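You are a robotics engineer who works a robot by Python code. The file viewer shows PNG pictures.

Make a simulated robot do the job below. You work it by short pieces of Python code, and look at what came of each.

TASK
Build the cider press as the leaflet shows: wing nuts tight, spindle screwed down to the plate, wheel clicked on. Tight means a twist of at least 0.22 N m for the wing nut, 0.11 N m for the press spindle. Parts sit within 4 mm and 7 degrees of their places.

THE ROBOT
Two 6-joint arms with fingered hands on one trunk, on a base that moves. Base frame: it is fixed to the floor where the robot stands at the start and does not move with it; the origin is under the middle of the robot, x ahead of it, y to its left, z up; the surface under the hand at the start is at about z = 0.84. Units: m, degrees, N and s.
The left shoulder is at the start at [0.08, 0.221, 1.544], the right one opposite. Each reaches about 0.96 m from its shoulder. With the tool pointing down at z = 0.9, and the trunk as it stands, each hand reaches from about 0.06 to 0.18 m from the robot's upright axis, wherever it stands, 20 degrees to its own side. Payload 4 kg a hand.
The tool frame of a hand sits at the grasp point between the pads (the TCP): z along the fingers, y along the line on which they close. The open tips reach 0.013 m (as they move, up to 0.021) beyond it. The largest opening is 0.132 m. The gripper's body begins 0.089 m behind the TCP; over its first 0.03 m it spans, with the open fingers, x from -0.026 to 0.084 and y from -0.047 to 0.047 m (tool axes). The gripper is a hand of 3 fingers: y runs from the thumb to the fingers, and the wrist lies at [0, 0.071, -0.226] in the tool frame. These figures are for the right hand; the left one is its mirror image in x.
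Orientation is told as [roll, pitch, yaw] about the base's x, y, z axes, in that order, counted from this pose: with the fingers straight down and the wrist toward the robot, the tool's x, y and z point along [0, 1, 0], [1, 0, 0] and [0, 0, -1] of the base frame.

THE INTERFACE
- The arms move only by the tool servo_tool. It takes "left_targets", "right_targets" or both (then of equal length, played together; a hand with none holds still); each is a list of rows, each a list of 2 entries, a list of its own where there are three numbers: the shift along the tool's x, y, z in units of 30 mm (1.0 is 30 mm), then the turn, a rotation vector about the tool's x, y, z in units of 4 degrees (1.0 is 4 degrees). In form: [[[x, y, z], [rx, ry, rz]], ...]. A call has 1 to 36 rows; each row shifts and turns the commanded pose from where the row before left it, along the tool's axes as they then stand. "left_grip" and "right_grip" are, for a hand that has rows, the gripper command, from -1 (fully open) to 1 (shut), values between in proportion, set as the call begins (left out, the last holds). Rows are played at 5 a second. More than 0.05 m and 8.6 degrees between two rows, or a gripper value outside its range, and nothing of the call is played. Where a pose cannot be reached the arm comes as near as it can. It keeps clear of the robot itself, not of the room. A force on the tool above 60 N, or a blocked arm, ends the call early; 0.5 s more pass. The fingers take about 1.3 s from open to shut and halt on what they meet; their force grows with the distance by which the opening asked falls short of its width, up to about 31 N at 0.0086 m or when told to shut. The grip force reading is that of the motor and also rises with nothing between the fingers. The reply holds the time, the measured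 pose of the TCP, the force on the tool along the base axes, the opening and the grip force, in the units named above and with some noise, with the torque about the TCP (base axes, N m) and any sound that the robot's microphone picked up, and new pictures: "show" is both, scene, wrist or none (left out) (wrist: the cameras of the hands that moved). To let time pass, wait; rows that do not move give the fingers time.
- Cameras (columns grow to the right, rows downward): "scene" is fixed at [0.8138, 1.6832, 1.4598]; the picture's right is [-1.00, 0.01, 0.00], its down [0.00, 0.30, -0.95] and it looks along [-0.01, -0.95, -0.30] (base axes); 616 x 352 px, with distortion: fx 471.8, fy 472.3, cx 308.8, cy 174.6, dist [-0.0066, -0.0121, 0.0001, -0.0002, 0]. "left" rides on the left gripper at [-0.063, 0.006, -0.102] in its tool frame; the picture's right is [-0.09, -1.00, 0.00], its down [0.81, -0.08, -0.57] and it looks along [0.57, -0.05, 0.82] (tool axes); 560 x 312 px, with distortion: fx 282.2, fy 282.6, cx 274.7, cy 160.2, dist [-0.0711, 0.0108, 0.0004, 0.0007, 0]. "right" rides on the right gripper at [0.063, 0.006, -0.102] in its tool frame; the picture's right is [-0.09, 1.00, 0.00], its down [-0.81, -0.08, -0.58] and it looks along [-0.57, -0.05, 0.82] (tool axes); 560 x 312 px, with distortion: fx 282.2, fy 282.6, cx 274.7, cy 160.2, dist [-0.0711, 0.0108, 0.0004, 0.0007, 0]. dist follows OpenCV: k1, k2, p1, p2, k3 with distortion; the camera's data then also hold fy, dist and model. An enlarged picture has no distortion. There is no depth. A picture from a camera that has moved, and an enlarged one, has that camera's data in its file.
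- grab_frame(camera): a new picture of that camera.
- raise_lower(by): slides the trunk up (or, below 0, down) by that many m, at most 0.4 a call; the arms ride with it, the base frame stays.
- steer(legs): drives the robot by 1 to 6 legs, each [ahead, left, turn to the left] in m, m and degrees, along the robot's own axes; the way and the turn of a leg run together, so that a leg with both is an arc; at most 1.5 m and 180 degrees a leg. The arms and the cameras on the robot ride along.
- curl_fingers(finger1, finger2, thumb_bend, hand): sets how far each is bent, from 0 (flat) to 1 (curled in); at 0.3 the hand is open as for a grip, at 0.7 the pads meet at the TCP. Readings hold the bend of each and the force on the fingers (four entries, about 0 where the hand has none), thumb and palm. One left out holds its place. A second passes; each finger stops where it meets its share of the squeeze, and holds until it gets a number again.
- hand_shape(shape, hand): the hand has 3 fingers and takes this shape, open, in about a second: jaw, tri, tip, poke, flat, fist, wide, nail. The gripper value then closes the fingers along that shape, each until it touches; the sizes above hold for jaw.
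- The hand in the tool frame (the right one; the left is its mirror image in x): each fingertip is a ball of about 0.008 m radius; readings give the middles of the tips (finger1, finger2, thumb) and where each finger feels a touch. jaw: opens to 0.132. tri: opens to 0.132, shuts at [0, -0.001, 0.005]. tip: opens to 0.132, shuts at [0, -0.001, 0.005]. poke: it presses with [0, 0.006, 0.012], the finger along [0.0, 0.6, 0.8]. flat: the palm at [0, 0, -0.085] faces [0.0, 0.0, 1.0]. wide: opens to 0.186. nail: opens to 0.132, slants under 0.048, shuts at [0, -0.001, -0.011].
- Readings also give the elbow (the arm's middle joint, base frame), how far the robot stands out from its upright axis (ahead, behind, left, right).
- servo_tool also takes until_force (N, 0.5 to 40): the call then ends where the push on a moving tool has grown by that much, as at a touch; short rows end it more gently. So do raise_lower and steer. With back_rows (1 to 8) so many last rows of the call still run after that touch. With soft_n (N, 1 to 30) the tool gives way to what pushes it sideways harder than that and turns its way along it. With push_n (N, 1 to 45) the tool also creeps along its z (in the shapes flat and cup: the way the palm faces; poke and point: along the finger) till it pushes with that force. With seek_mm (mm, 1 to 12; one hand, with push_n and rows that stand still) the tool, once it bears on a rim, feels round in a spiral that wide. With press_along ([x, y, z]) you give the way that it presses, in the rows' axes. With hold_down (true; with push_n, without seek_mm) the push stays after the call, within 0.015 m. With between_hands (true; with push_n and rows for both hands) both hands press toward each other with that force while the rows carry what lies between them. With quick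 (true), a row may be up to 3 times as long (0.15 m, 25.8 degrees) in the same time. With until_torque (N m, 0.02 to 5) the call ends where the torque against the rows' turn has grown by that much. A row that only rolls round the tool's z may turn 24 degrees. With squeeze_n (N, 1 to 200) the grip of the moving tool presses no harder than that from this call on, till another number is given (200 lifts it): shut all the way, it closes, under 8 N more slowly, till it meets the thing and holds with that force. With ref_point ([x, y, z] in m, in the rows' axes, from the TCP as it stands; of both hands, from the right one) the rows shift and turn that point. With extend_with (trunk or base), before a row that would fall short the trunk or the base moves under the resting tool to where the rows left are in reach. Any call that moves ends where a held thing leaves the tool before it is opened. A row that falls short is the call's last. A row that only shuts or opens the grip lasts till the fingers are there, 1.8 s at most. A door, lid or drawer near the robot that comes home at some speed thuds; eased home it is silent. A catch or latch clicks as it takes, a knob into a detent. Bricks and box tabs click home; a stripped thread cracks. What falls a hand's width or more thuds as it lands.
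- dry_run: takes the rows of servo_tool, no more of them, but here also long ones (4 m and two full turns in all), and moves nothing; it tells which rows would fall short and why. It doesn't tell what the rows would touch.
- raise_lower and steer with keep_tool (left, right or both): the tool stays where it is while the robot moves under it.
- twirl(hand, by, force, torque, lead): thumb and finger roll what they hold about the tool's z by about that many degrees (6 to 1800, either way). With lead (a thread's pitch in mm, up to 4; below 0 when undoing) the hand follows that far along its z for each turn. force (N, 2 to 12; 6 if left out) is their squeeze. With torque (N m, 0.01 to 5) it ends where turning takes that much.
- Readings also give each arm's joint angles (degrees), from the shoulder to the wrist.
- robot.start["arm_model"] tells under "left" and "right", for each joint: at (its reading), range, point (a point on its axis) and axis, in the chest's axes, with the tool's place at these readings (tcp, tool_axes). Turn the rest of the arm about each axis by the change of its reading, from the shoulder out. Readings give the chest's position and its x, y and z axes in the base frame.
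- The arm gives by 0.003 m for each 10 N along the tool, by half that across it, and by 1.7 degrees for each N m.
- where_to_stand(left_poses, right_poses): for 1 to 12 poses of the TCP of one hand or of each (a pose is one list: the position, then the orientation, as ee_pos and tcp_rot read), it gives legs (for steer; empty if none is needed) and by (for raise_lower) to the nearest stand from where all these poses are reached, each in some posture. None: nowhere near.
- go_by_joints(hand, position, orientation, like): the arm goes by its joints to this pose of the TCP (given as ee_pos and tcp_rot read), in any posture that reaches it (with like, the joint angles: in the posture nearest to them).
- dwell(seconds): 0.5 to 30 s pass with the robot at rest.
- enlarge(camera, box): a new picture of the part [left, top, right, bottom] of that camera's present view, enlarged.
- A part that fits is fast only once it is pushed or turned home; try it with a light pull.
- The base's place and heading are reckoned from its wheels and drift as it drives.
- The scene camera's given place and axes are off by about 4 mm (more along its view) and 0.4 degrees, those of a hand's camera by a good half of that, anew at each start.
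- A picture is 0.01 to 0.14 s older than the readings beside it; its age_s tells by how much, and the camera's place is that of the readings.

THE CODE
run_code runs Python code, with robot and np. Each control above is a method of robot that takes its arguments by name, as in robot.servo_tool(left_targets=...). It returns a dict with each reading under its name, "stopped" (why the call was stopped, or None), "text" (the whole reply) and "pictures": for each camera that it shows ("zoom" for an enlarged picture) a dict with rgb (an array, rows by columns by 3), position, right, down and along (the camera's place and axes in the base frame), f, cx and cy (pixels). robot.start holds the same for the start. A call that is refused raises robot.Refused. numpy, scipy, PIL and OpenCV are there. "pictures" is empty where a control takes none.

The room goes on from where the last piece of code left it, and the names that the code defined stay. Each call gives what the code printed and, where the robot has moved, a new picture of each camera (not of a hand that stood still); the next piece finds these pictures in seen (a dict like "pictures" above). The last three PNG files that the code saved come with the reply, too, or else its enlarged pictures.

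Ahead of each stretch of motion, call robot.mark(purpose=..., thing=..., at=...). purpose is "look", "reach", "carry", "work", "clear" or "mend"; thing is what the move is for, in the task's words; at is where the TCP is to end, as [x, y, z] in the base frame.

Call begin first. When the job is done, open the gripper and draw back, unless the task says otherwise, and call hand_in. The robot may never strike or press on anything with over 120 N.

Request:
begin()

```text
The code runs in /workdir/runs/start0.
clock: 0.0
left_ee_pos: [0.7283, 0.2209, 1.0128]
left_tcp_rot: [-0.1, -28.6, -0.1]
left_contact_force: [-0.2, 0.3, 0.1]
left_moment: [-0.03, 0.02, 0.01]
left_width: 0.1318
left_finger_force: 0.1
left_shape: jaw
left_bend: [0.3, 0.3, 0.3]
left_finger forces: [0.0, 0.0, 0.0, 0.0, 0.0, 0.0]
left_fingertips: [[-0.0121, 0.0741, 0.0057], [0.0118, 0.074, 0.005], [0.0001, -0.0749, 0.0043]]
left_joint angles: [0.0, 36.6, 0.0, 56.7, 0.0, -104.6, 0.0]
left_elbow: [0.3346, 0.221, 1.265]
right_ee_pos: [0.6487, -0.2113, 0.9859]
right_tcp_rot: [-0.1, 0.1, 0.0]
right_contact_force: [-0.5, -0.2, -0.8]
right_moment: [0.03, 0.01, -0.01]
right_width: 0.1321
right_finger_force: 0.1
right_shape: jaw
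right_bend: [0.3, 0.3, 0.3]
right_finger forces: [0.0, 0.0, 0.0, 0.1, 0.1, 0.1]
right_fingertips: [[0.0122, 0.0743, 0.0053], [-0.0112, 0.0739, 0.0054], [0.0002, -0.0747, 0.004]]
right_joint angles: [-0.8, 50.0, 0.0, 26.1, 0.6, -116.0, 0.9]
right_elbow: [0.3943, -0.2138, 1.331]
trunk travel left (down, up): [-0.797, 0.043]
robot x, y, heading: [-0.001, -0.0015, -0.1]
stands out: [0.807, 0.29, 0.293, 0.293]
chest position: [0.0053, -0.0007, 1.5452]
chest axes: [[1.0, 0.0, -0.0038], [0.0, 1.0, 0.0], [0.0038, 0.0, 1.0]]
at 0 s; pictures: scene, right, left
```

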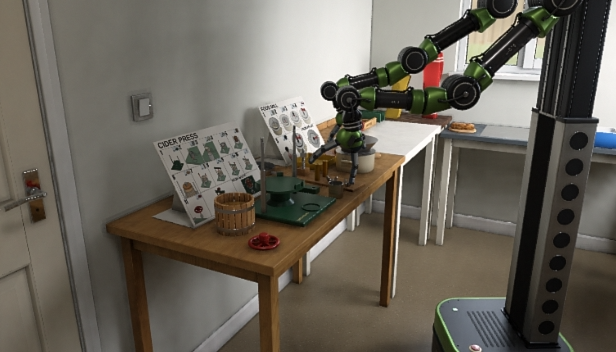

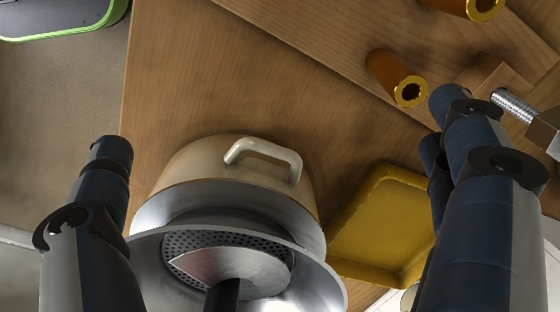

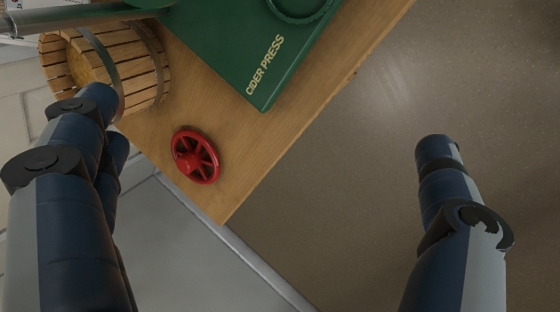

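```python
from PIL import Image
print(robot.start.keys())
print(robot.start['arm_model'])
r=robot.enlarge(camera='scene',box=[148,118,268,232])
print(r['text'])
def save(p,name,scale=1):
    im=Image.fromarray(np.asarray(p['rgb']).astype('uint8'))
    if scale!=1: im=im.resize((int(im.width*scale),int(im.height*scale)),Image.LANCZOS)
    im.save(name)
save(r['pictures']['zoom'],'a.png',2)
r=robot.enlarge(camera='scene',box=[200,120,390,260])
save(r['pictures']['zoom'],'b.png',2)
print({k:(v.shape if k=='rgb' else v) for k,v in r['pictures']['zoom'].items()})
```

```text
dict_keys(['stopped', 'text', 'clock', 'left_ee_pos', 'left_tcp_rot', 'left_contact_force', 'left_moment', 'left_width', 'left_finger_force', 'left_shape', 'left_bend', 'left_finger forces', 'left_fingertips', 'left_joint angles', 'left_elbow', 'right_ee_pos', 'right_tcp_rot', 'right_contact_force', 'right_moment', 'right_width', 'right_finger_force', 'right_shape', 'right_bend', 'right_finger forces', 'right_fingertips', 'right_joint angles', 'right_elbow', 'trunk travel left (down, up)', 'robot x, y, heading', 'stands out', 'chest position', 'chest axes', 'pictures', 'arm_model'])
{'left': {'at': [0.0, 36.63, 0.0, 56.73, -0.01, -104.55, -0.03], 'range': [[-107.0, 107.0], [-66.0, 124.0], [0.0, 0.0], [2.0, 147.0], [-164.0, 164.0], [-115.0, 115.0], [-172.0, 172.0]], 'point': [[0.0737, 0.2208, 0.104], [0.0741, 0.2208, 0.0004], [0.1416, 0.2208, -0.0896], [0.3293, 0.2208, -0.2769], [0.4409, 0.2208, -0.3079], [0.6731, 0.2208, -0.2934], [0.6597, 0.2208, -0.3621]], 'axis': [[-0.0038, 0.0, 1.0], [-0.0001, -1.0, 0.0], [0.0, 0.0, 0.0], [-0.0001, -1.0, 0.0], [-0.998, 0.0001, -0.0624], [0.0, -1.0, -0.0002], [0.1904, -0.0002, 0.9817]], 'slides': [False, False, False, False, False, False, False], 'tcp': [0.7207, 0.2208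, -0.525], 'tool_axes': [[0.0006, 1.0, 0.0001], [0.8744, -0.0005, 0.4852], [0.4852, -0.0002, -0.8744]]}, 'right': {'at': [-0.81, 50.03, 0.0, 26.12, 0.58, -116.01, 0.87], 'range': [[-107.0, 107.0], [-66.0, 124.0], [0.0, 0.0], [2.0, 147.0], [-164.0, 164.0], [-115.0, 115.0], [-172.0, 172.0]], 'point': [[0.0737, -0.2209, 0.104], [0.0741, -0.2209, 0.0004], [0.1606, -0.2196, -0.0715], [0.3866, -0.2164, -0.2102], [0.484, -0.2151, -0.2728], [0.71, -0.2119, -0.3277], [0.6654, -0.2119, -0.3816]], 'axis': [[0.0038, 0.0, -1.0], [0.0142, -0.9999, 0.0], [0.0, 0.0, 0.0], [0.0142, -0.9999, 0.0], [0.9717, 0.0138, -0.2357], [0.0118, -0.9999, -0.0098], [-0.6381, 0.0, -0.77]], 'slides': [False, False, False, False, False, False, False], 'tcp': [0.6407, -0.2118, -0.5537], 'tool_axes': [[0.0, 1.0, 0.0], [1.0, 0.0, 0.0061], [0.0061, 0.0, -1.0]]}}
3.10 times; it has an f, cx and cy of its own
{'position': array([0.8138, 1.6832, 1.4598]), 'right': array([-1.    ,  0.0062,  0.    ]), 'down': array([ 0.0019,  0.2984, -0.9544]), 'along': array([-0.0059, -0.9544, -0.2984]), 'f': 1190.1, 'cx': 342.7, 'cy': 137.6, 'age_s': 0.057, 'rgb': (353, 616, 3)}
at 0 s; pictures: a.png, b.png
```

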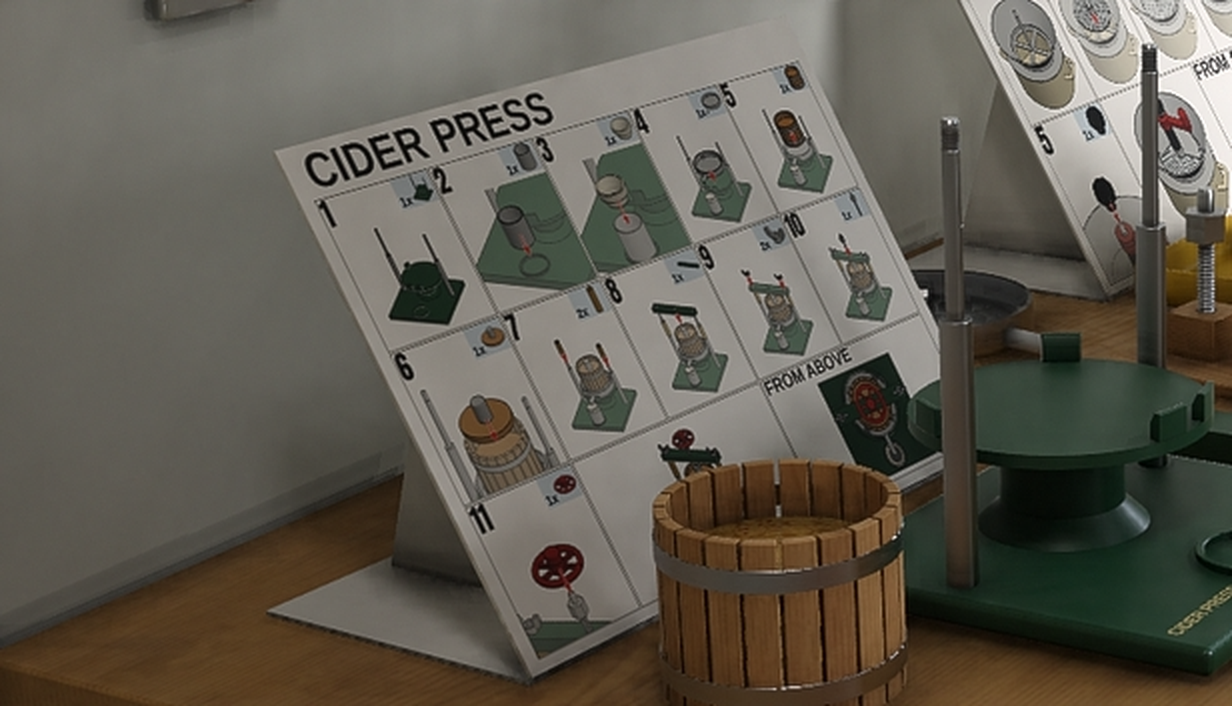

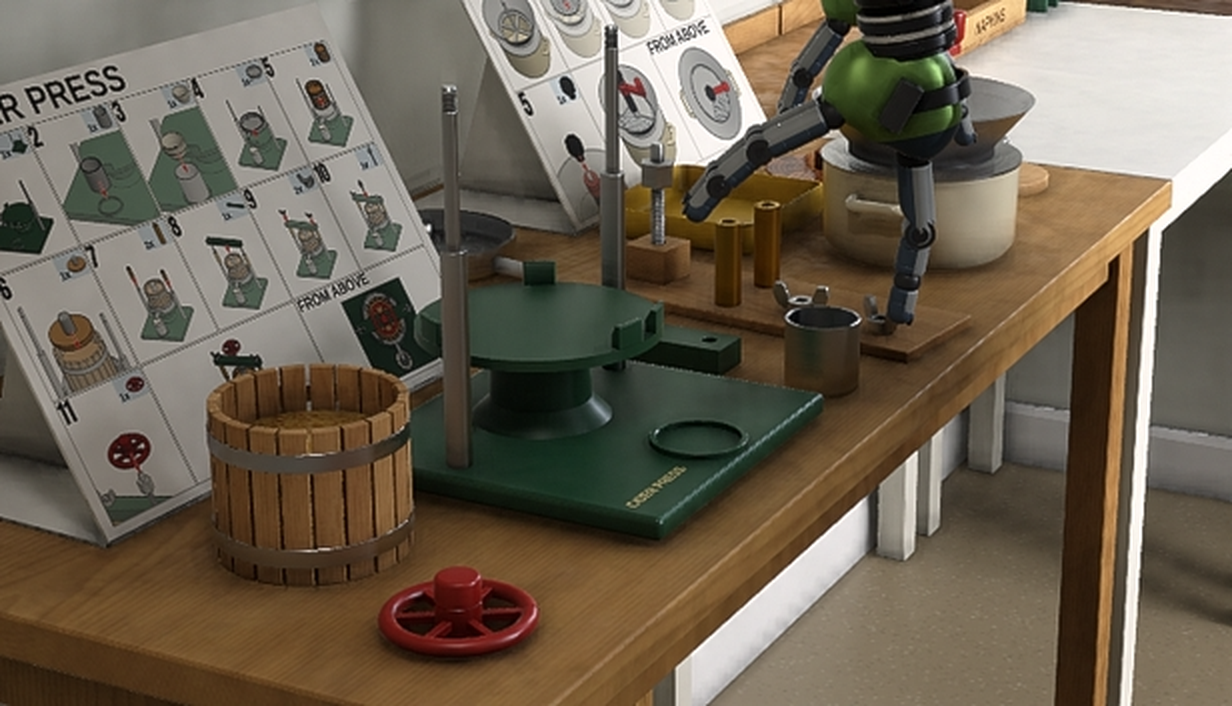

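```python
Z={}
for i,b in enumerate([[150,130,253,189],[160,165,263,224]]):
    r=robot.enlarge(camera='scene',box=b); Z[i]=r['pictures']['zoom']; print(r['text'])
    save(Z[i],f'z{i}.png',2.5)
```

```text
5.97 times; it has an f, cx and cy of its own
5.97 times; it has an f, cx and cy of its own
at 0 s; pictures: z0.png, z1.png
```

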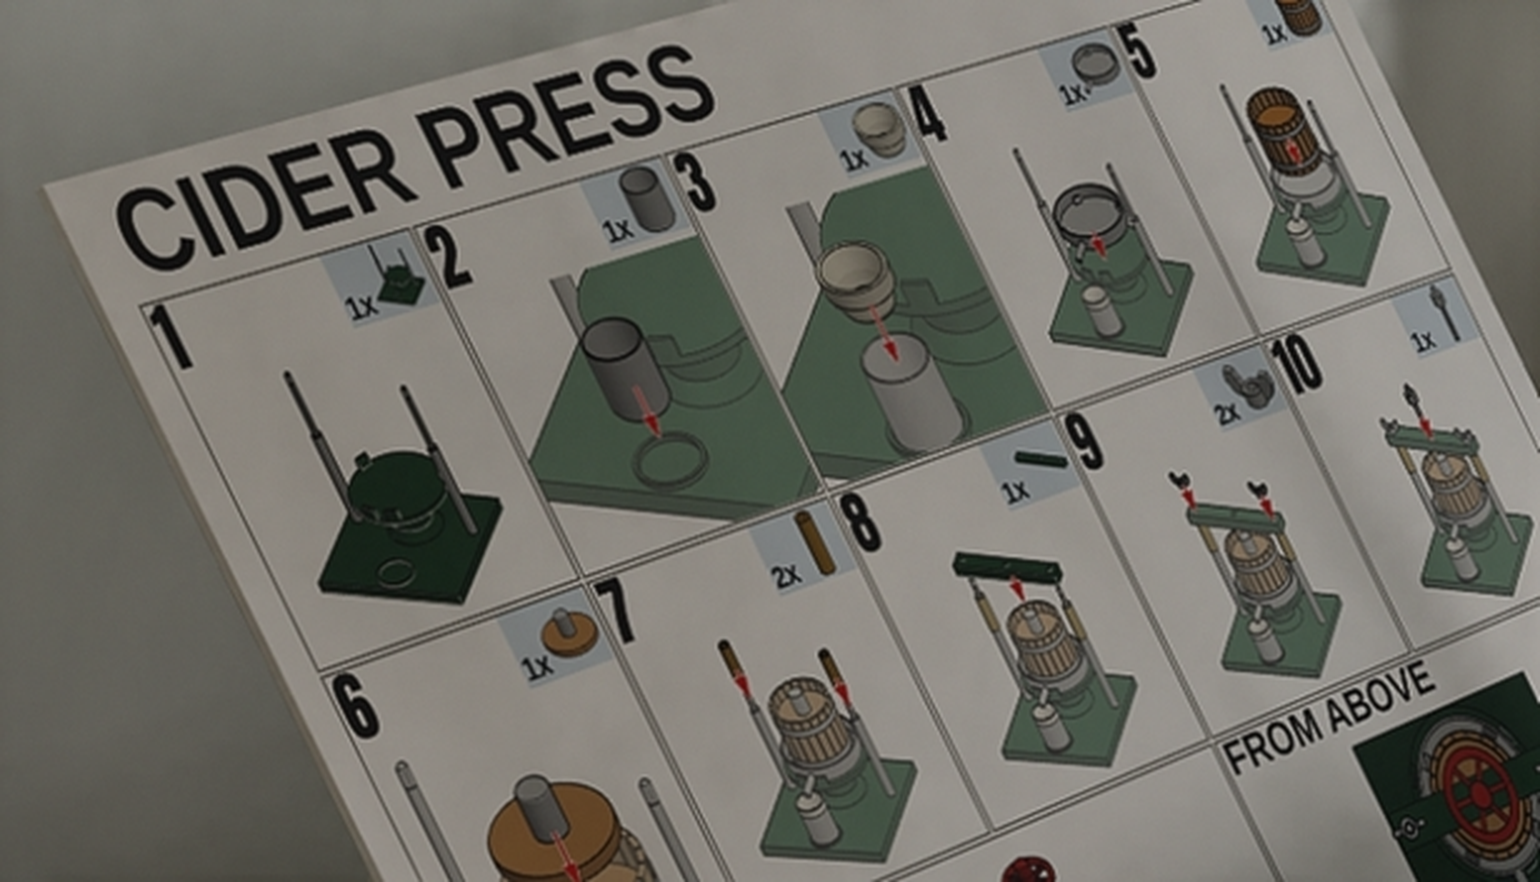

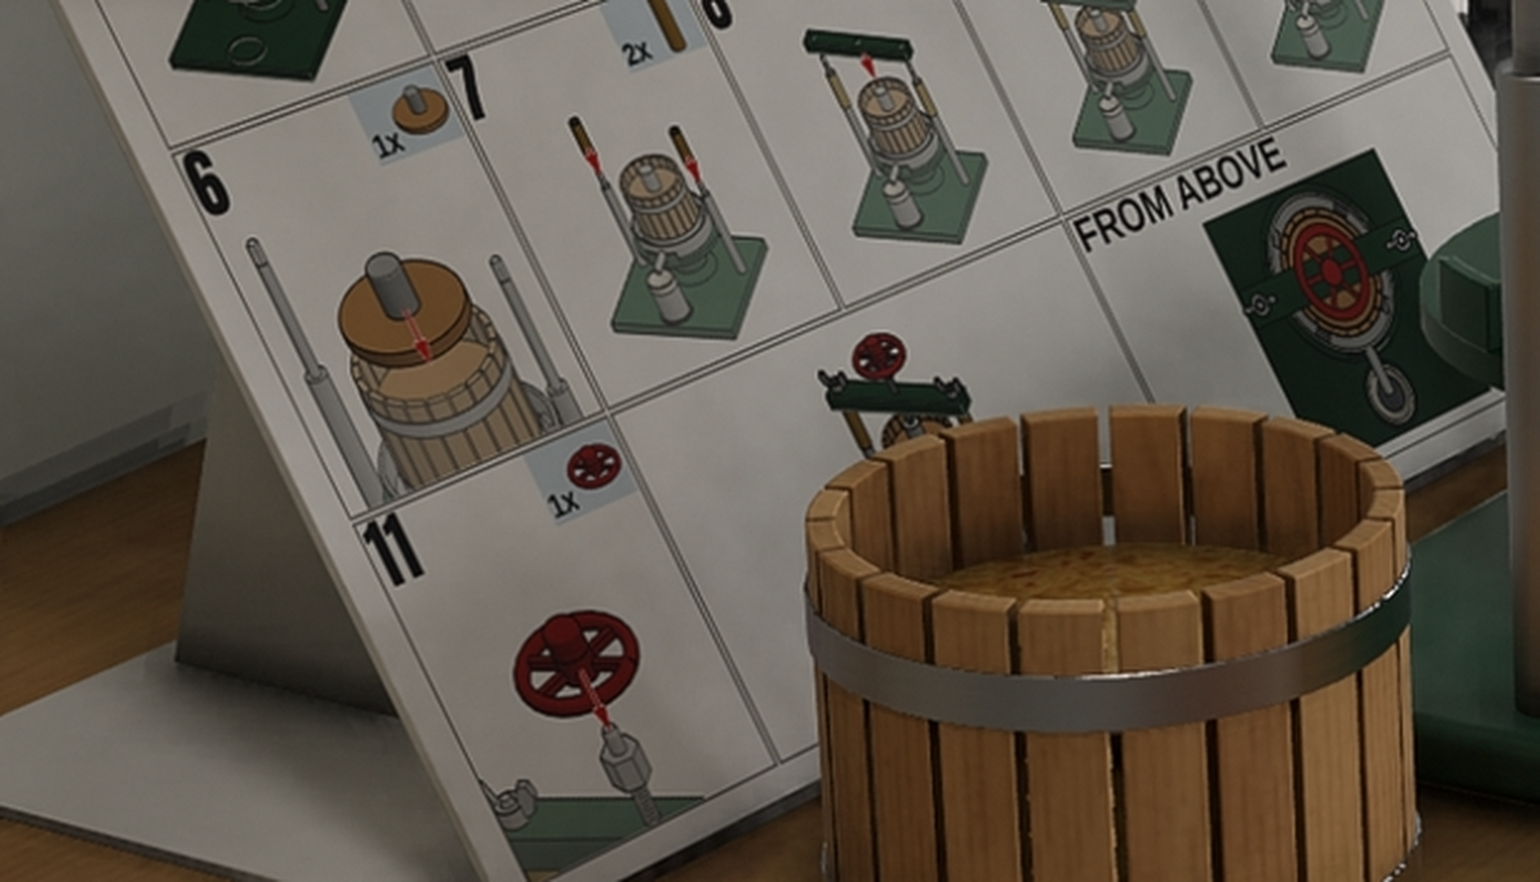

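```python
for i,b in enumerate([[250,130,353,189],[280,160,383,219],[240,170,343,229]]):
    r=robot.enlarge(camera='scene',box=b); Z[i+2]=r['pictures']['zoom']; print(r['text'])
    save(Z[i+2],f'z{i}.png',2.5)
```

```text
5.98 times; it has an f, cx and cy of its own
5.98 times; it has an f, cx and cy of its own
5.98 times; it has an f, cx and cy of its own
at 0 s; pictures: z0.png, z1.png, z2.png
```

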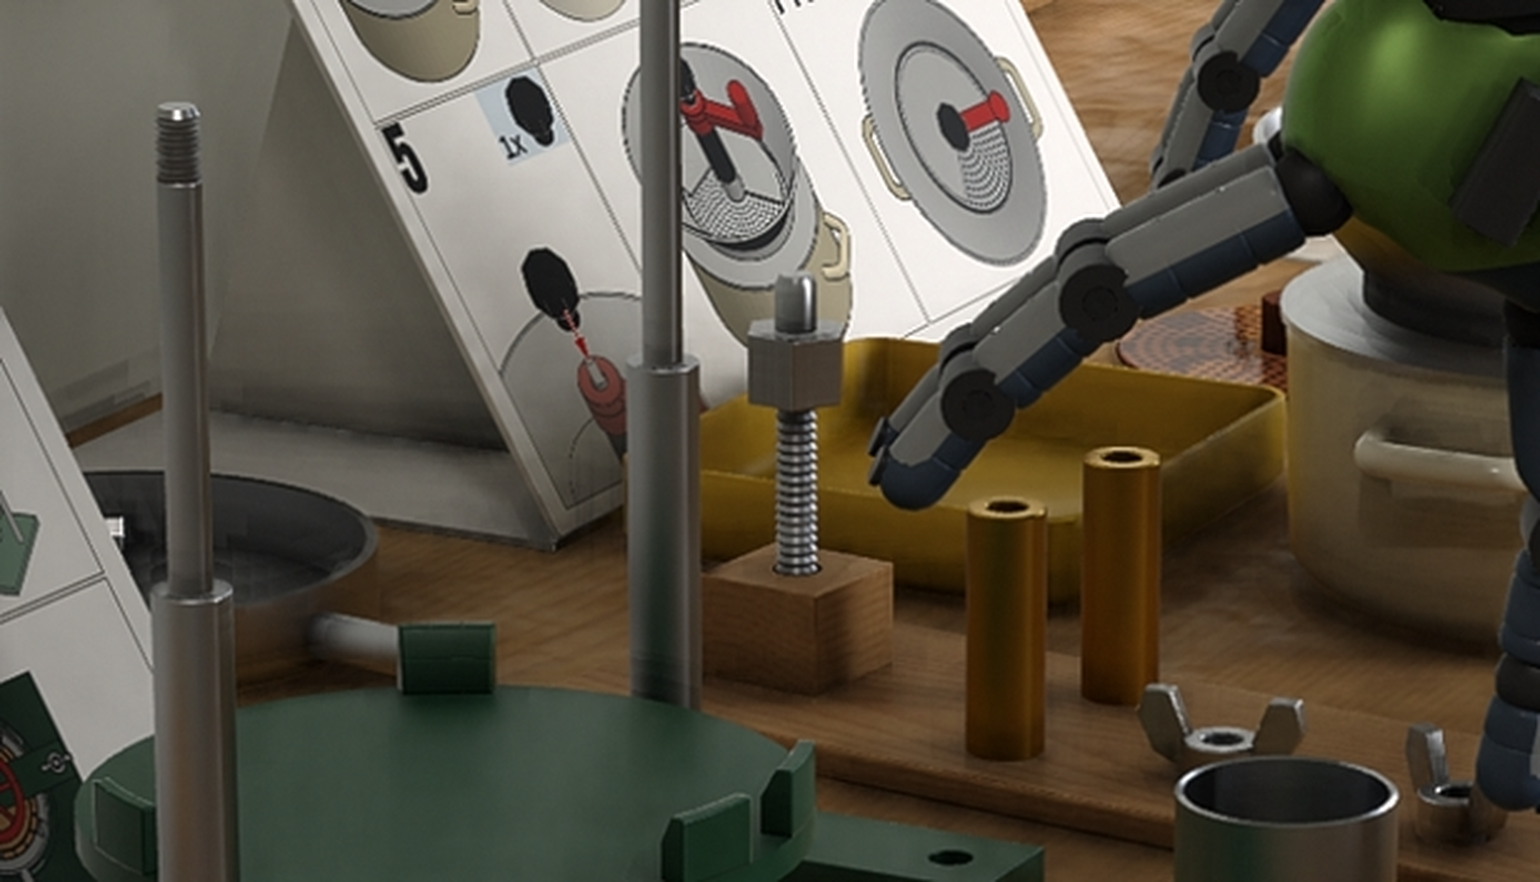

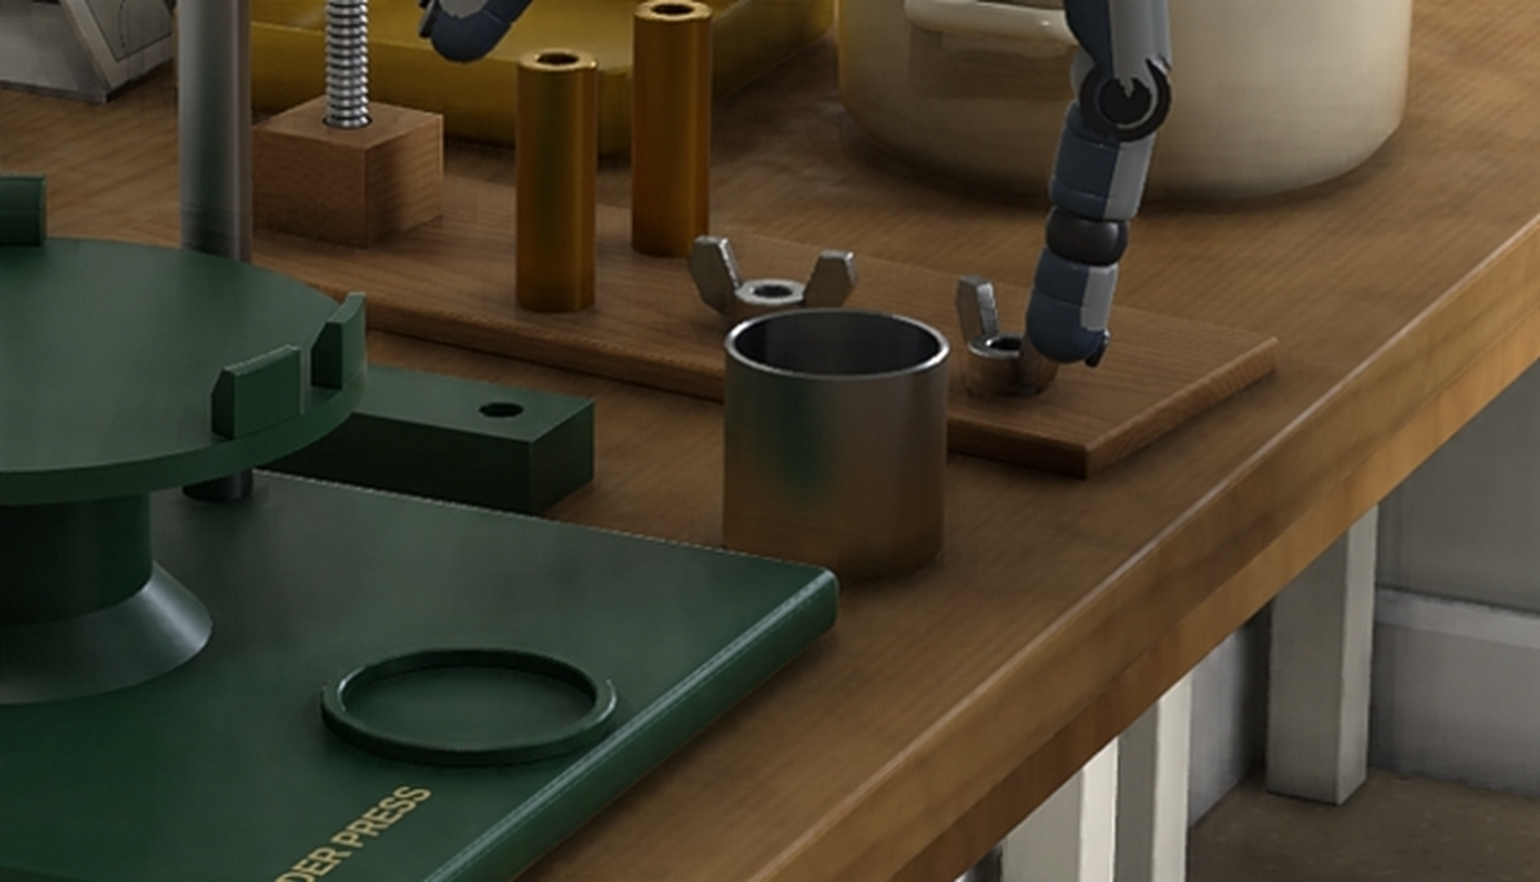

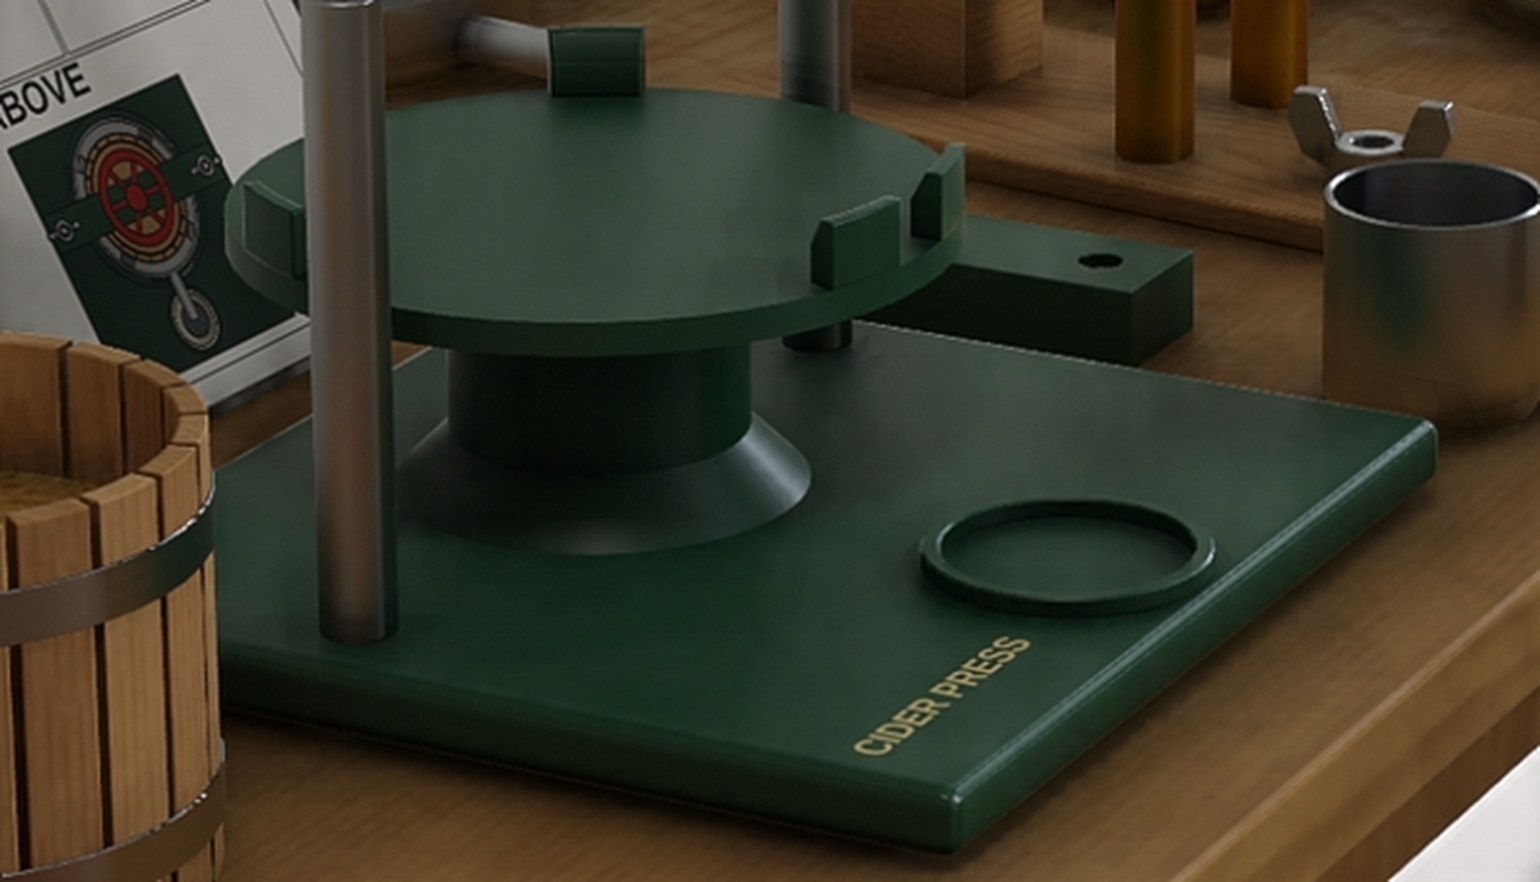

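```python
r=robot.enlarge(camera='scene',box=[320,115,423,174]); Z[5]=r['pictures']['zoom']; save(Z[5],'z0.png',2.5)
G={}
for c in ['left','right']:
    r=robot.grab_frame(camera=c); G[c]=r['pictures'][c]; save(G[c],f'z{c}.png',2.5)
    print({k:(v.shape if k=='rgb' else v) for k,v in G[c].items()})
```

```text
{'position': array([0.6845, 0.1566, 1.1061]), 'right': array([-0.8741, -0.0916, -0.477 ]), 'down': array([-0.3415,  0.8143,  0.4693]), 'along': array([ 0.3455,  0.5732, -0.743 ]), 'f': 282.2, 'cx': 274.7, 'cy': 160.2, 'fy': 282.6, 'dist': array([-0.0711,  0.0108,  0.0004,  0.0007,  0.    ]), 'model': 'radial', 'age_s': 0.036, 'rgb': (312, 560, 3)}
{'position': array([ 0.6538, -0.1479,  1.0874]), 'right': array([ 0.9957, -0.0923, -0.0024]), 'down': array([-0.074 , -0.8145,  0.5754]), 'along': array([-0.055 , -0.5727, -0.8179]), 'f': 282.2, 'cx': 274.7, 'cy': 160.2, 'fy': 282.6, 'dist': array([-0.0711,  0.0108,  0.0004,  0.0007,  0.    ]), 'model': 'radial', 'age_s': 0.028, 'rgb': (312, 560, 3)}
at 0 s; pictures: z0.png, zleft.png, zright.png
```

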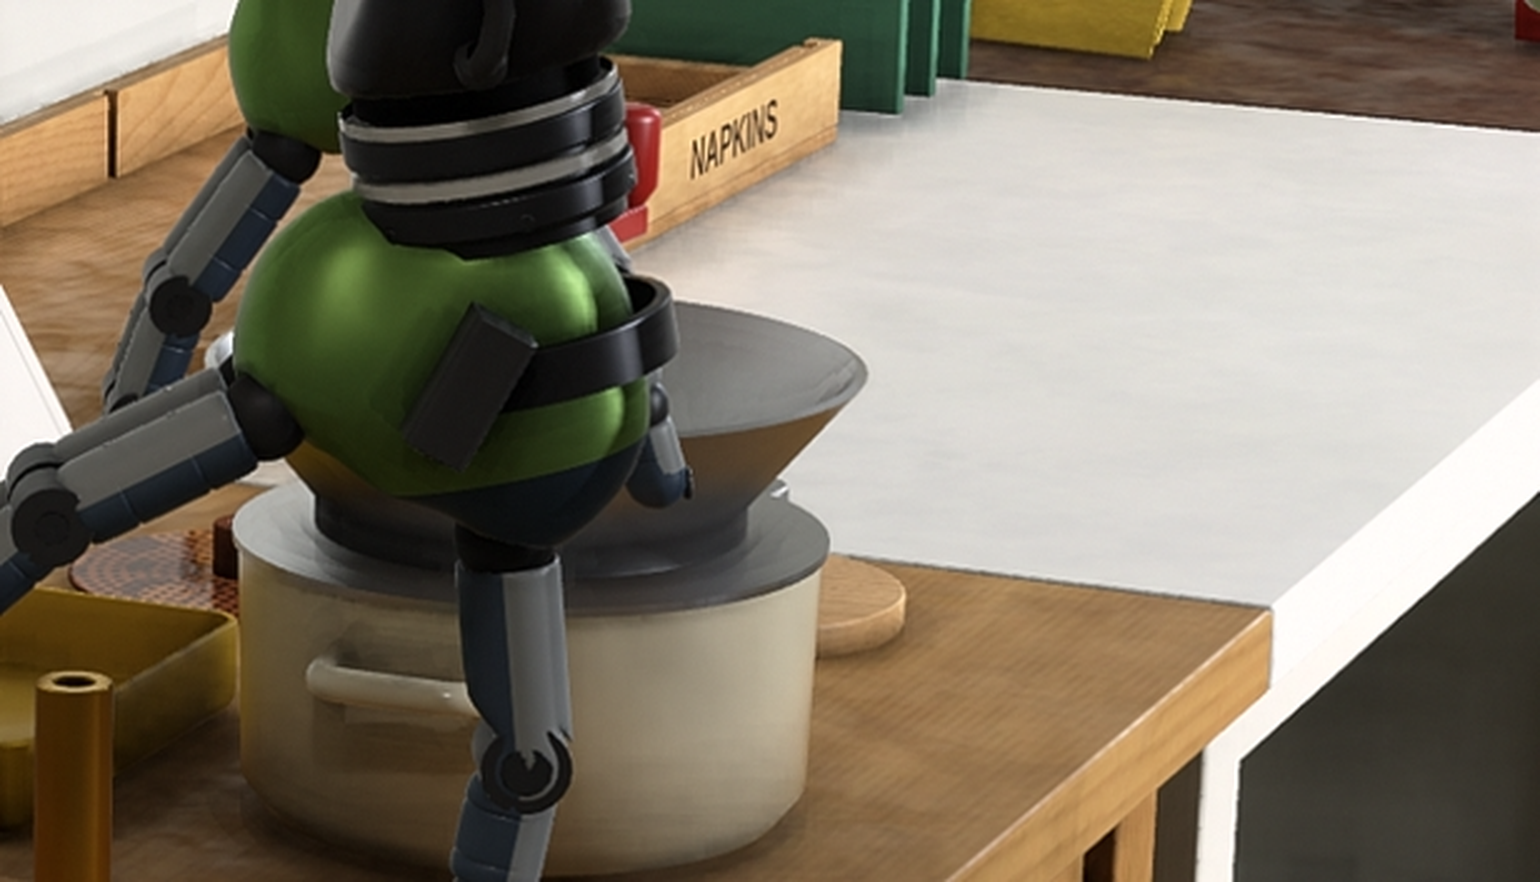

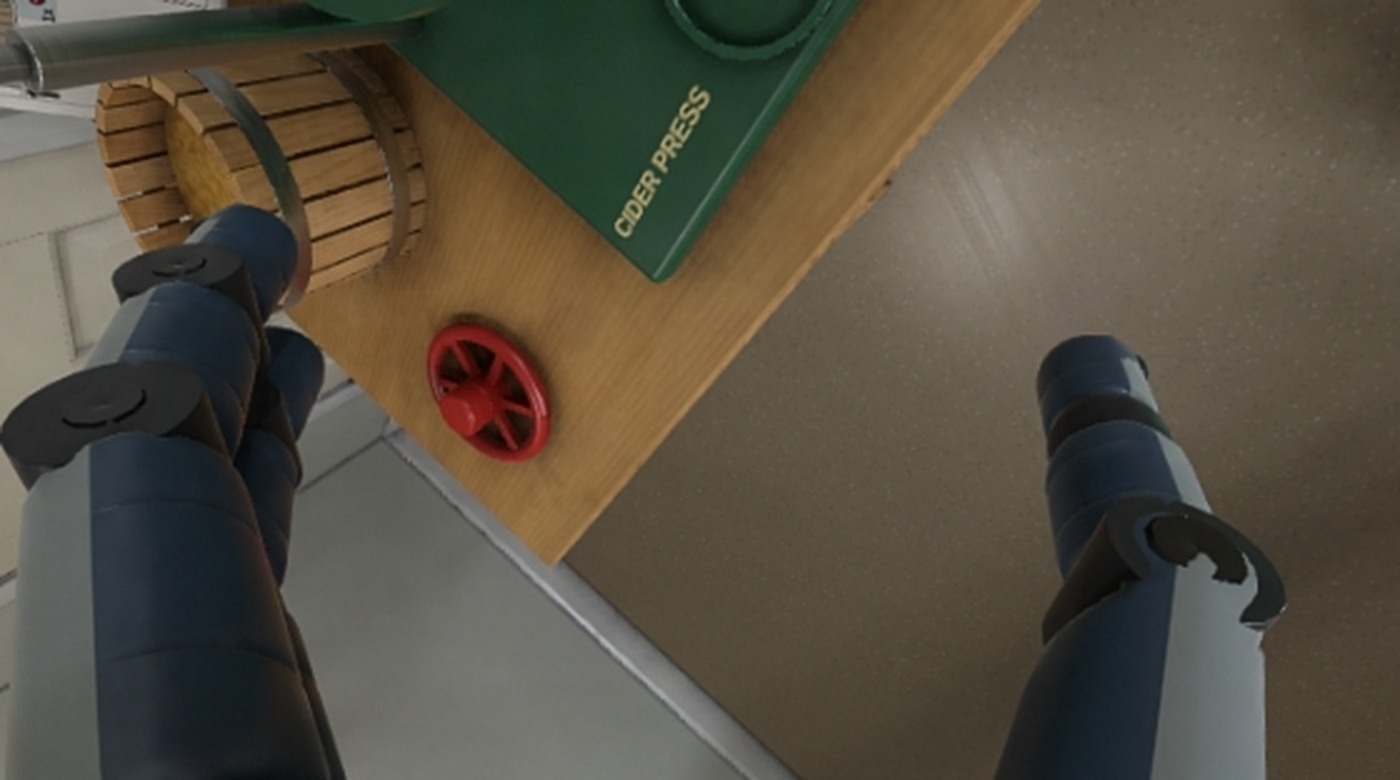

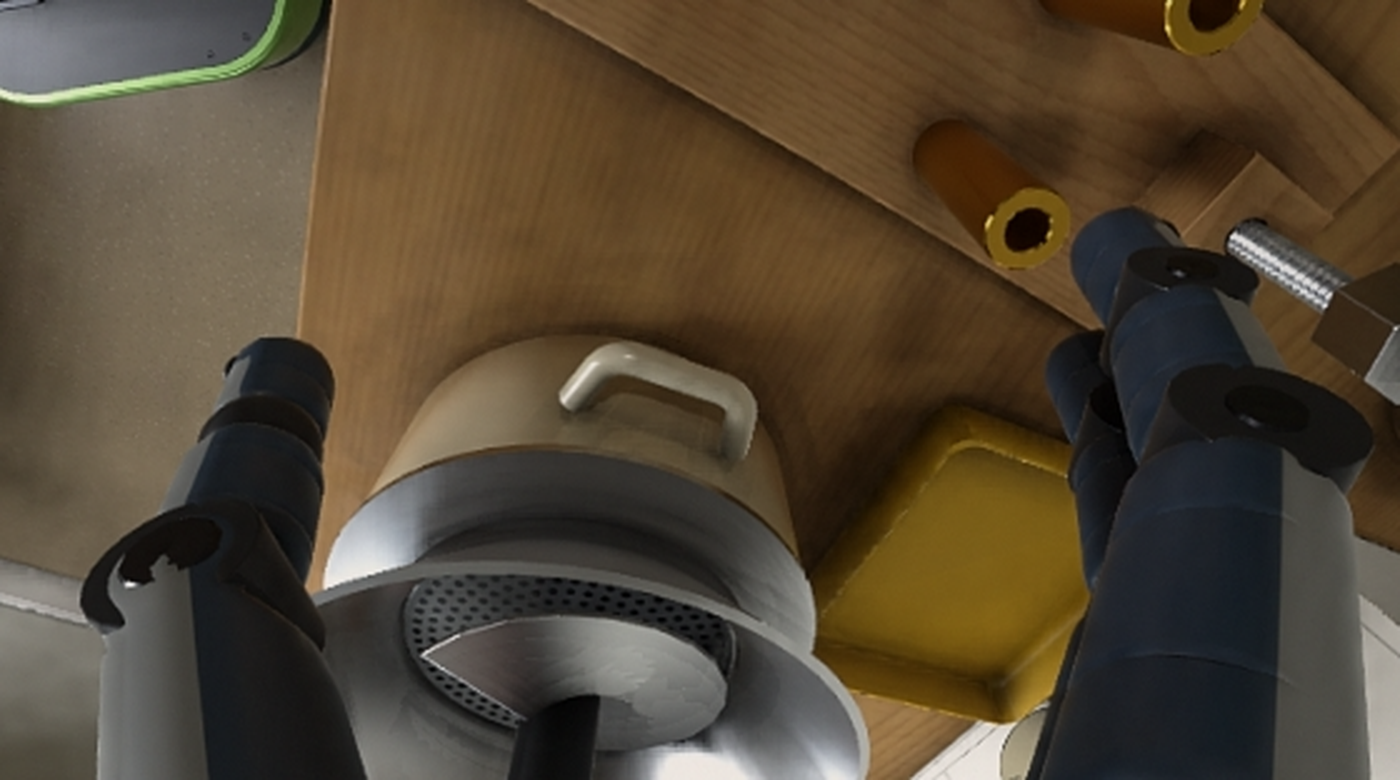

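```python
import cv2
from scipy.spatial.transform import Rotation as Rot
from scipy.optimize import least_squares
np.set_printoptions(precision=4,suppress=True,linewidth=160)
def camR(p): 
    R=np.array([p['right'],p['down'],p['along']],float).T
    u,s,vt=np.linalg.svd(R); return u@vt
def Kd(p):
    K=np.array([[p['f'],0,p['cx']],[0,p.get('fy',p['f']),p['cy']],[0,0,1.]])
    d=np.array(p.get('dist',np.zeros(5)),float)
    return K,d
def ray(p,uv,s=1):
    uv=(np.array(uv,float)+0.5)/s-0.5
    K,d=Kd(p)
    n=cv2.undistortPointsIter(uv.reshape(1,1,2),K,d,None,None,(cv2.TERM_CRITERIA_COUNT,50,1e-9)).ravel()
    v=camR(p)@np.array([n[0],n[1],1.]); return np.array(p['position'],float),v/np.linalg.norm(v)
def onz(p,uv,z,s=1):
    o,v=ray(p,uv,s); return o+v*(z-o[2])/v[2]
def proj(p,P,s=1):
    P=np.atleast_2d(np.array(P,float)); K,d=Kd(p)
    c=(P-p['position'])@camR(p)
    uv,_=cv2.projectPoints(c.reshape(-1,1,3),np.zeros(3),np.zeros(3),K,d)
    uv=(uv.reshape(-1,2)+0.5)*s-0.5
    return uv if len(uv)>1 else uv[0]
def tri(rays):
    A=np.zeros((3,3));b=np.zeros(3)
    for o,v in rays:
        M=np.eye(3)-np.outer(v,v);A+=M;b+=M@o
    P=np.linalg.solve(A,b)
    return P,np.array([np.linalg.norm((np.eye(3)-np.outer(v,v))@(P-o)) for o,v in rays])
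S0=robot.start['pictures']['scene']
print({k:v for k,v in S0.items() if k!='rgb'})
# sleeve tops
print('sleeveA',tri([ray(Z[2],(1121,457),2.5),ray(G['right'],(1027,228),2.5)]))
print('sleeveB',tri([ray(Z[2],(1007,508),2.5),ray(G['right'],(1215,8),2.5)]))
print('spindle base',tri([ray(Z[2],(797,570),2.5),ray(G['right'],(1248,240),2.5)]))
print('base corner',tri([ray(Z[4],(955,797),2.5),ray(G['left'],(657,276),2.5)]))
print('table corner',tri([ray(S0,(273,267)),ray(G['left'],(555,565),2.5)]))
print('wheel top',tri([ray(S0,(263.5,235)),ray(G['left'],(460,412),2.5)]))
for n,uv in dict(c1=(273,267),c2=(404,156),c3=(106,225)).items(): print(n,onz(S0,uv,0.84))
```

```text
{'position': array([0.8138, 1.6832, 1.4598]), 'right': array([-1.    ,  0.0062,  0.    ]), 'down': array([ 0.0019,  0.2984, -0.9544]), 'along': array([-0.0059, -0.9544, -0.2984]), 'f': 471.8, 'cx': 308.8, 'cy': 174.6, 'fy': 472.3, 'dist': array([-0.0066, -0.0121,  0.0001, -0.0002,  0.    ]), 'model': 'radial', 'age_s': 0.057}
sleeveA (array([ 0.7325, -0.2185,  0.9254]), array([0.0024, 0.0024]))
sleeveB (array([ 0.7659, -0.1715,  0.9241]), array([0.0021, 0.0021]))
spindle base (array([ 0.8242, -0.2453,  0.8844]), array([0.002, 0.002]))
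base corner (array([0.8206, 0.2885, 0.8604]), array([0.0006, 0.0006]))
table corner (array([0.9003, 0.5409, 0.8397]), array([0.0036, 0.0036]))
wheel top (array([0.9384, 0.4051, 0.8724]), array([0.0018, 0.0018]))
c1 [0.9037 0.5379 0.84  ]
c2 [ 0.3199 -0.6099  0.84  ]
c3 [1.4713 0.251  0.84  ]
at 0 s; pictures: none, as the robot has not moved
```

```python
th=np.radians(-27); U=np.array([np.cos(th),np.sin(th),0]); V=np.array([-np.sin(th),np.cos(th),0])
def tf(P): return np.array([P@U,P@V,P[2]])
def show(n,P): print(f'{n:14s}',P,' uv',tf(P))
show('c1',onz(S0,(273,267),.84)); show('c2',onz(S0,(404,156),.84)); show('c3',onz(S0,(106,225),.84))
show('baseFL',onz(Z[4],(955,797),.86,2.5));show('baseFR',onz(Z[4],(1432,420),.86,2.5))
show('postL',onz(Z[4],(358,630),.86,2.5));show('postR',onz(Z[4],(817,340),.86,2.5))
show('ring',onz(Z[4],(1068,548),.865,2.5))
show('ringL',onz(Z[4],(920,552),.865,2.5));show('ringR',onz(Z[4],(1217,552),.865,2.5))
show('cup bottom front',onz(Z[3],(835,580),.84,2.5))
for z in (.89,.895,.90,.905): show('cup top',onz(Z[3],(837,343),z,2.5)); show('  L',onz(Z[3],(724,343),z,2.5))
show('beam corner',onz(Z[3],(530,515),.84,2.5));show('beam corner2',onz(Z[3],(594,480),.84,2.5))
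show('board c',onz(Z[3],(1087,477),.84,2.5));show('board c2',onz(Z[3],(1277,372),.84,2.5))
show('nut1',onz(Z[3],(771,291),.865,2.5));show('nut2',onz(Z[3],(1000,345),.865,2.5))
show('plate edge',onz(Z[5],(905,620),.84,2.5))
show('pot front',onz(Z[5],(530,878),.84,2.5))
show('pot R',onz(Z[5],(806,790),.84,2.5));show('pot L',onz(Z[5],(240,760),.84,2.5))
show('tray R',onz(Z[2],(378,535),.87,2.5))
show('leaflet1 c',onz(S0,(195,228),.84)); show('leaflet2 c',onz(Z[2],(555,548),.84,2.5))
show('basket front',onz(S0,(236,235),.84))
show('disc',onz(Z[5],(200,570),.845,2.5))
for k in ['left','right']: show(k,np.array(robot.start[k+'_ee_pos']))
```

```text
c1             [0.9037 0.5379 0.84  ]  uv [0.5609 0.8896 0.84  ]
c2             [ 0.3199 -0.6099  0.84  ]  uv [ 0.5619 -0.3982  0.84  ]
c3             [1.4713 0.251  0.84  ]  uv [1.197  0.8916 0.84  ]
baseFL         [0.8211 0.2869 0.86  ]  uv [0.6014 0.6284 0.86  ]
baseFR         [0.7047 0.0539 0.86  ]  uv [0.6034 0.368  0.86  ]
postL          [0.9572 0.1904 0.86  ]  uv [0.7664 0.6042 0.86  ]
postR          [ 0.8573 -0.0058  0.86  ]  uv [0.7665 0.3841 0.86  ]
ring           [0.7954 0.1529 0.865 ]  uv [0.6393 0.4974 0.865 ]
ringL          [0.8297 0.1553 0.865 ]  uv [0.6688 0.515  0.865 ]
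ringR          [0.7609 0.1557 0.865 ]  uv [0.6072 0.4842 0.865 ]
cup bottom front [0.7011 0.0075 0.84  ]  uv [0.6212 0.3249 0.84  ]
cup top        [ 0.699  -0.0322  0.89  ]  uv [0.6374 0.2886 0.89  ]
  L            [ 0.7279 -0.0324  0.89  ]  uv [0.6633 0.3016 0.89  ]
cup top        [ 0.7    -0.0172  0.895 ]  uv [0.6315 0.3025 0.895 ]
  L            [ 0.7287 -0.0174  0.895 ]  uv [0.6572 0.3153 0.895 ]
cup top        [ 0.701  -0.0021  0.9   ]  uv [0.6256 0.3163 0.9   ]
  L            [ 0.7294 -0.0023  0.9   ]  uv [0.651  0.3291 0.9   ]
cup top        [0.702  0.0129 0.905 ]  uv [0.6196 0.3302 0.905 ]
  L            [0.7302 0.0127 0.905 ]  uv [0.6448 0.3429 0.905 ]
beam corner    [ 0.7773 -0.0416  0.84  ]  uv [0.7115 0.3158 0.84  ]
beam corner2   [ 0.7599 -0.0687  0.84  ]  uv [0.7083 0.2837 0.84  ]
board c        [ 0.6298 -0.0703  0.84  ]  uv [0.5931 0.2233 0.84  ]
board c2       [ 0.5693 -0.1567  0.84  ]  uv [0.5784 0.1188 0.84  ]
nut1           [ 0.7092 -0.1528  0.865 ]  uv [0.7013 0.1859 0.865 ]
nut2           [ 0.6505 -0.1055  0.865 ]  uv [0.6275 0.2013 0.865 ]
plate edge     [ 0.4393 -0.602   0.84  ]  uv [ 0.6647 -0.337   0.84  ]
pot front      [ 0.5947 -0.3107  0.84  ]  uv [ 0.671  -0.0069  0.84  ]
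pot R          [ 0.5003 -0.4018  0.84  ]  uv [ 0.6281 -0.1309  0.84  ]
pot L          [ 0.6731 -0.4359  0.84  ]  uv [ 0.7976 -0.0828  0.84  ]
tray R         [ 0.951 -0.336  0.87 ]  uv [0.9999 0.1324 0.87  ]
leaflet1 c     [1.1731 0.2767 0.84  ]  uv [0.9197 0.7791 0.84  ]
leaflet2 c     [ 0.902  -0.4239  0.84  ]  uv [0.9961 0.0318 0.84  ]
basket front   [1.0329 0.3312 0.84  ]  uv [0.77   0.7641 0.84  ]
disc           [ 0.6737 -0.6505  0.845 ]  uv [ 0.8955 -0.2737  0.845 ]
left           [0.7283 0.2209 1.0128]  uv [0.5486 0.5275 1.0128]
right          [ 0.6487 -0.2113  0.9859]  uv [0.6739 0.1062 0.9859]
at 0 s; pictures: none, as the robot has not moved
```

```python
AM=robot.start['arm_model']
R0=np.array([[0,1,0],[1,0,0],[0,0,-1.]]).T
def rpy2R(rpy): return Rot.from_euler('xyz',rpy,degrees=True).as_matrix()@R0
def R2rpy(R): return Rot.from_matrix(R@R0.T).as_euler('xyz',degrees=True)
def rodr(a,t):
    K=np.array([[0,-a[2],a[1]],[a[2],0,-a[0]],[-a[1],a[0],0]]); return np.eye(3)+np.sin(t)*K+(1-np.cos(t))*K@K
JJ=[0,1,3,4,5,6]
_M={}
for h in AM:
    m=AM[h]; ax=np.array(m['axis'],float); 
    for j in JJ: ax[j]/=np.linalg.norm(ax[j])
    T=np.array(m['tool_axes'],float).T; u,s,vt=np.linalg.svd(T)
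    _M[h]=(np.array(m['at']),np.array(m['point']),ax,np.array(m['tcp']),u@vt,np.array(m['range']))
def fk(h,q,full=False):
    at,pt,ax,tcp,T,rg=_M[h]
    R=np.eye(3);t=np.zeros(3);pts=[];axs=[]
    for j in JJ:
        pts.append(R@pt[j]+t);axs.append(R@ax[j])
        Rj=rodr(ax[j],np.radians(q[j]-at[j])); tj=pt[j]-Rj@pt[j]
        t=R@tj+t; R=R@Rj
    if full: return R@tcp+t,R@T,np.array(pts),np.array(axs)
    return R@tcp+t,R@T
def ik(h,p,R,q0,it=60):
    q=np.array(q0,float).copy(); rg=_M[h][5]
    for i in range(it):
        P,Q,pts,axs=fk(h,q,True)
        e=np.r_[p-P,0.3*Rot.from_matrix(R@Q.T).as_rotvec()]
        if np.linalg.norm(e)<2e-4: break
        J=np.vstack([np.cross(axs,P-pts).T,0.3*axs.T])
        dq=J.T@np.linalg.solve(J@J.T+1e-4*np.eye(6),e)
        m=np.abs(dq).max()
        if m>0.4: dq*=0.4/m
        q[JJ]+=np.degrees(dq); q=np.clip(q,rg[:,0],rg[:,1])
    return q,np.linalg.norm(e)
for h in AM:
    print(h,fk(h,robot.start[h+'_joint angles'])[0]+robot.start['chest position'],robot.start[h+'_ee_pos'],R2rpy(fk(h,robot.start[h+'_joint angles'])[1]))
    P,Q,pts,axs=fk(h,robot.start[h+'_joint angles'],True)
    print((pts-P)@Q); print(axs@Q)
for z in (.84,.86,.88): show('cream',onz(G['right'],(1030,740),z,2.5))
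show('ytray',onz(G['right'],(955,410),.86,2.5));show('ytray',onz(G['right'],(1010,720),.87,2.5))
r=robot.enlarge(camera='right',box=[350,240,480,312]); save(r['pictures']['zoom'],'a.png',1.5)
```

```text
left [0.7254 0.2201 1.0196] [0.7283, 0.2209, 1.0128] [  0.0006 -28.9157  -0.004 ]
[[-0.     -0.2614 -0.8636]
 [-0.     -0.3111 -0.7728]
 [-0.     -0.222  -0.4066]
 [-0.     -0.1394 -0.3254]
 [-0.      0.0708 -0.2256]
 [-0.      0.0257 -0.172 ]]
[[ 0.      0.4802 -0.8772]
 [-1.     -0.     -0.    ]
 [-1.     -0.     -0.    ]
 [ 0.     -0.9034 -0.4289]
 [-1.      0.      0.    ]
 [-0.      0.6428 -0.766 ]]
right [ 0.6456 -0.2126  0.9911] [0.6487, -0.2113, 0.9859] [-0.0003 -0.3092 -0.0379]
[[-0.0094 -0.5631 -0.6611]
 [-0.0094 -0.5632 -0.5575]
 [-0.0048 -0.252  -0.3451]
 [-0.0034 -0.155  -0.2819]
 [-0.0001  0.0707 -0.2256]
 [-0.0001  0.0257 -0.1719]]
[[ 0.     -0.0016  1.    ]
 [-0.9999  0.0147  0.0001]
 [-0.9999  0.0147  0.0001]
 [ 0.0143  0.9702  0.2418]
 [-0.9999  0.0121  0.0102]
 [-0.     -0.6428  0.7661]]
cream          [ 0.8423 -0.6211  0.84  ]  uv [ 1.0324 -0.171   0.84  ]
cream          [ 0.827  -0.5828  0.86  ]  uv [ 1.0015 -0.1438  0.86  ]
cream          [ 0.8118 -0.5446  0.88  ]  uv [ 0.9706 -0.1167  0.88  ]
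ytray          [ 0.7449 -0.3211  0.86  ]  uv [0.8095 0.0521 0.86  ]
ytray          [ 0.8029 -0.5393  0.87  ]  uv [ 0.9602 -0.116   0.87  ]
at 0 s; pictures: a.png
```

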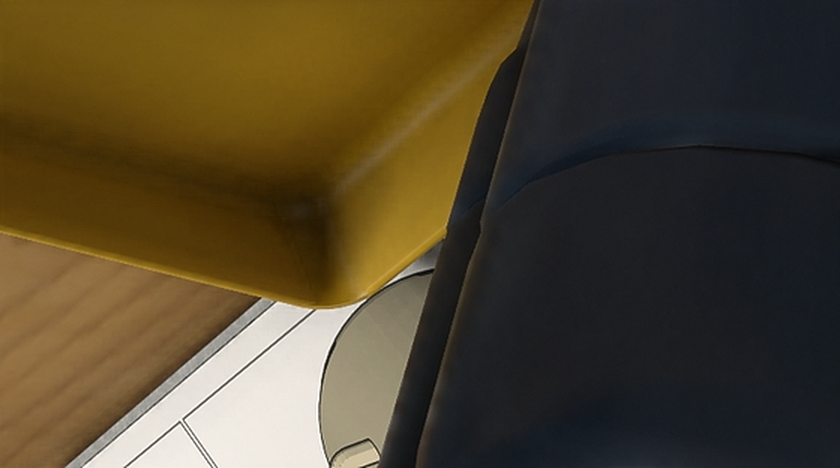

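```python
r=robot.enlarge(camera='scene',box=[315,130,363,160]); Z[6]=r['pictures']['zoom']; save(Z[6],'a.png',2); print(r['text'])
r=robot.enlarge(camera='scene',box=[300,40,616,220]); save(r['pictures']['zoom'],'b.png',2)
r=robot.enlarge(camera='scene',box=[195,185,298,262]); Z[7]=r['pictures']['zoom']; save(Z[7],'c.png',2.5); print(r['text'])
for z in (.84,.86,.88): show('pale',onz(Z[5],(250,470),z,2.5))
```

```text
11.77 times; it has an f, cx and cy of its own
4.59 times; it has an f, cx and cy of its own
pale           [ 0.6463 -0.8122  0.84  ]  uv [ 0.9446 -0.4302  0.84  ]
pale           [ 0.6517 -0.7317  0.86  ]  uv [ 0.9129 -0.356   0.86  ]
pale           [ 0.6571 -0.6511  0.88  ]  uv [ 0.8811 -0.2818  0.88  ]
at 0 s; pictures: a.png, b.png, c.png
```

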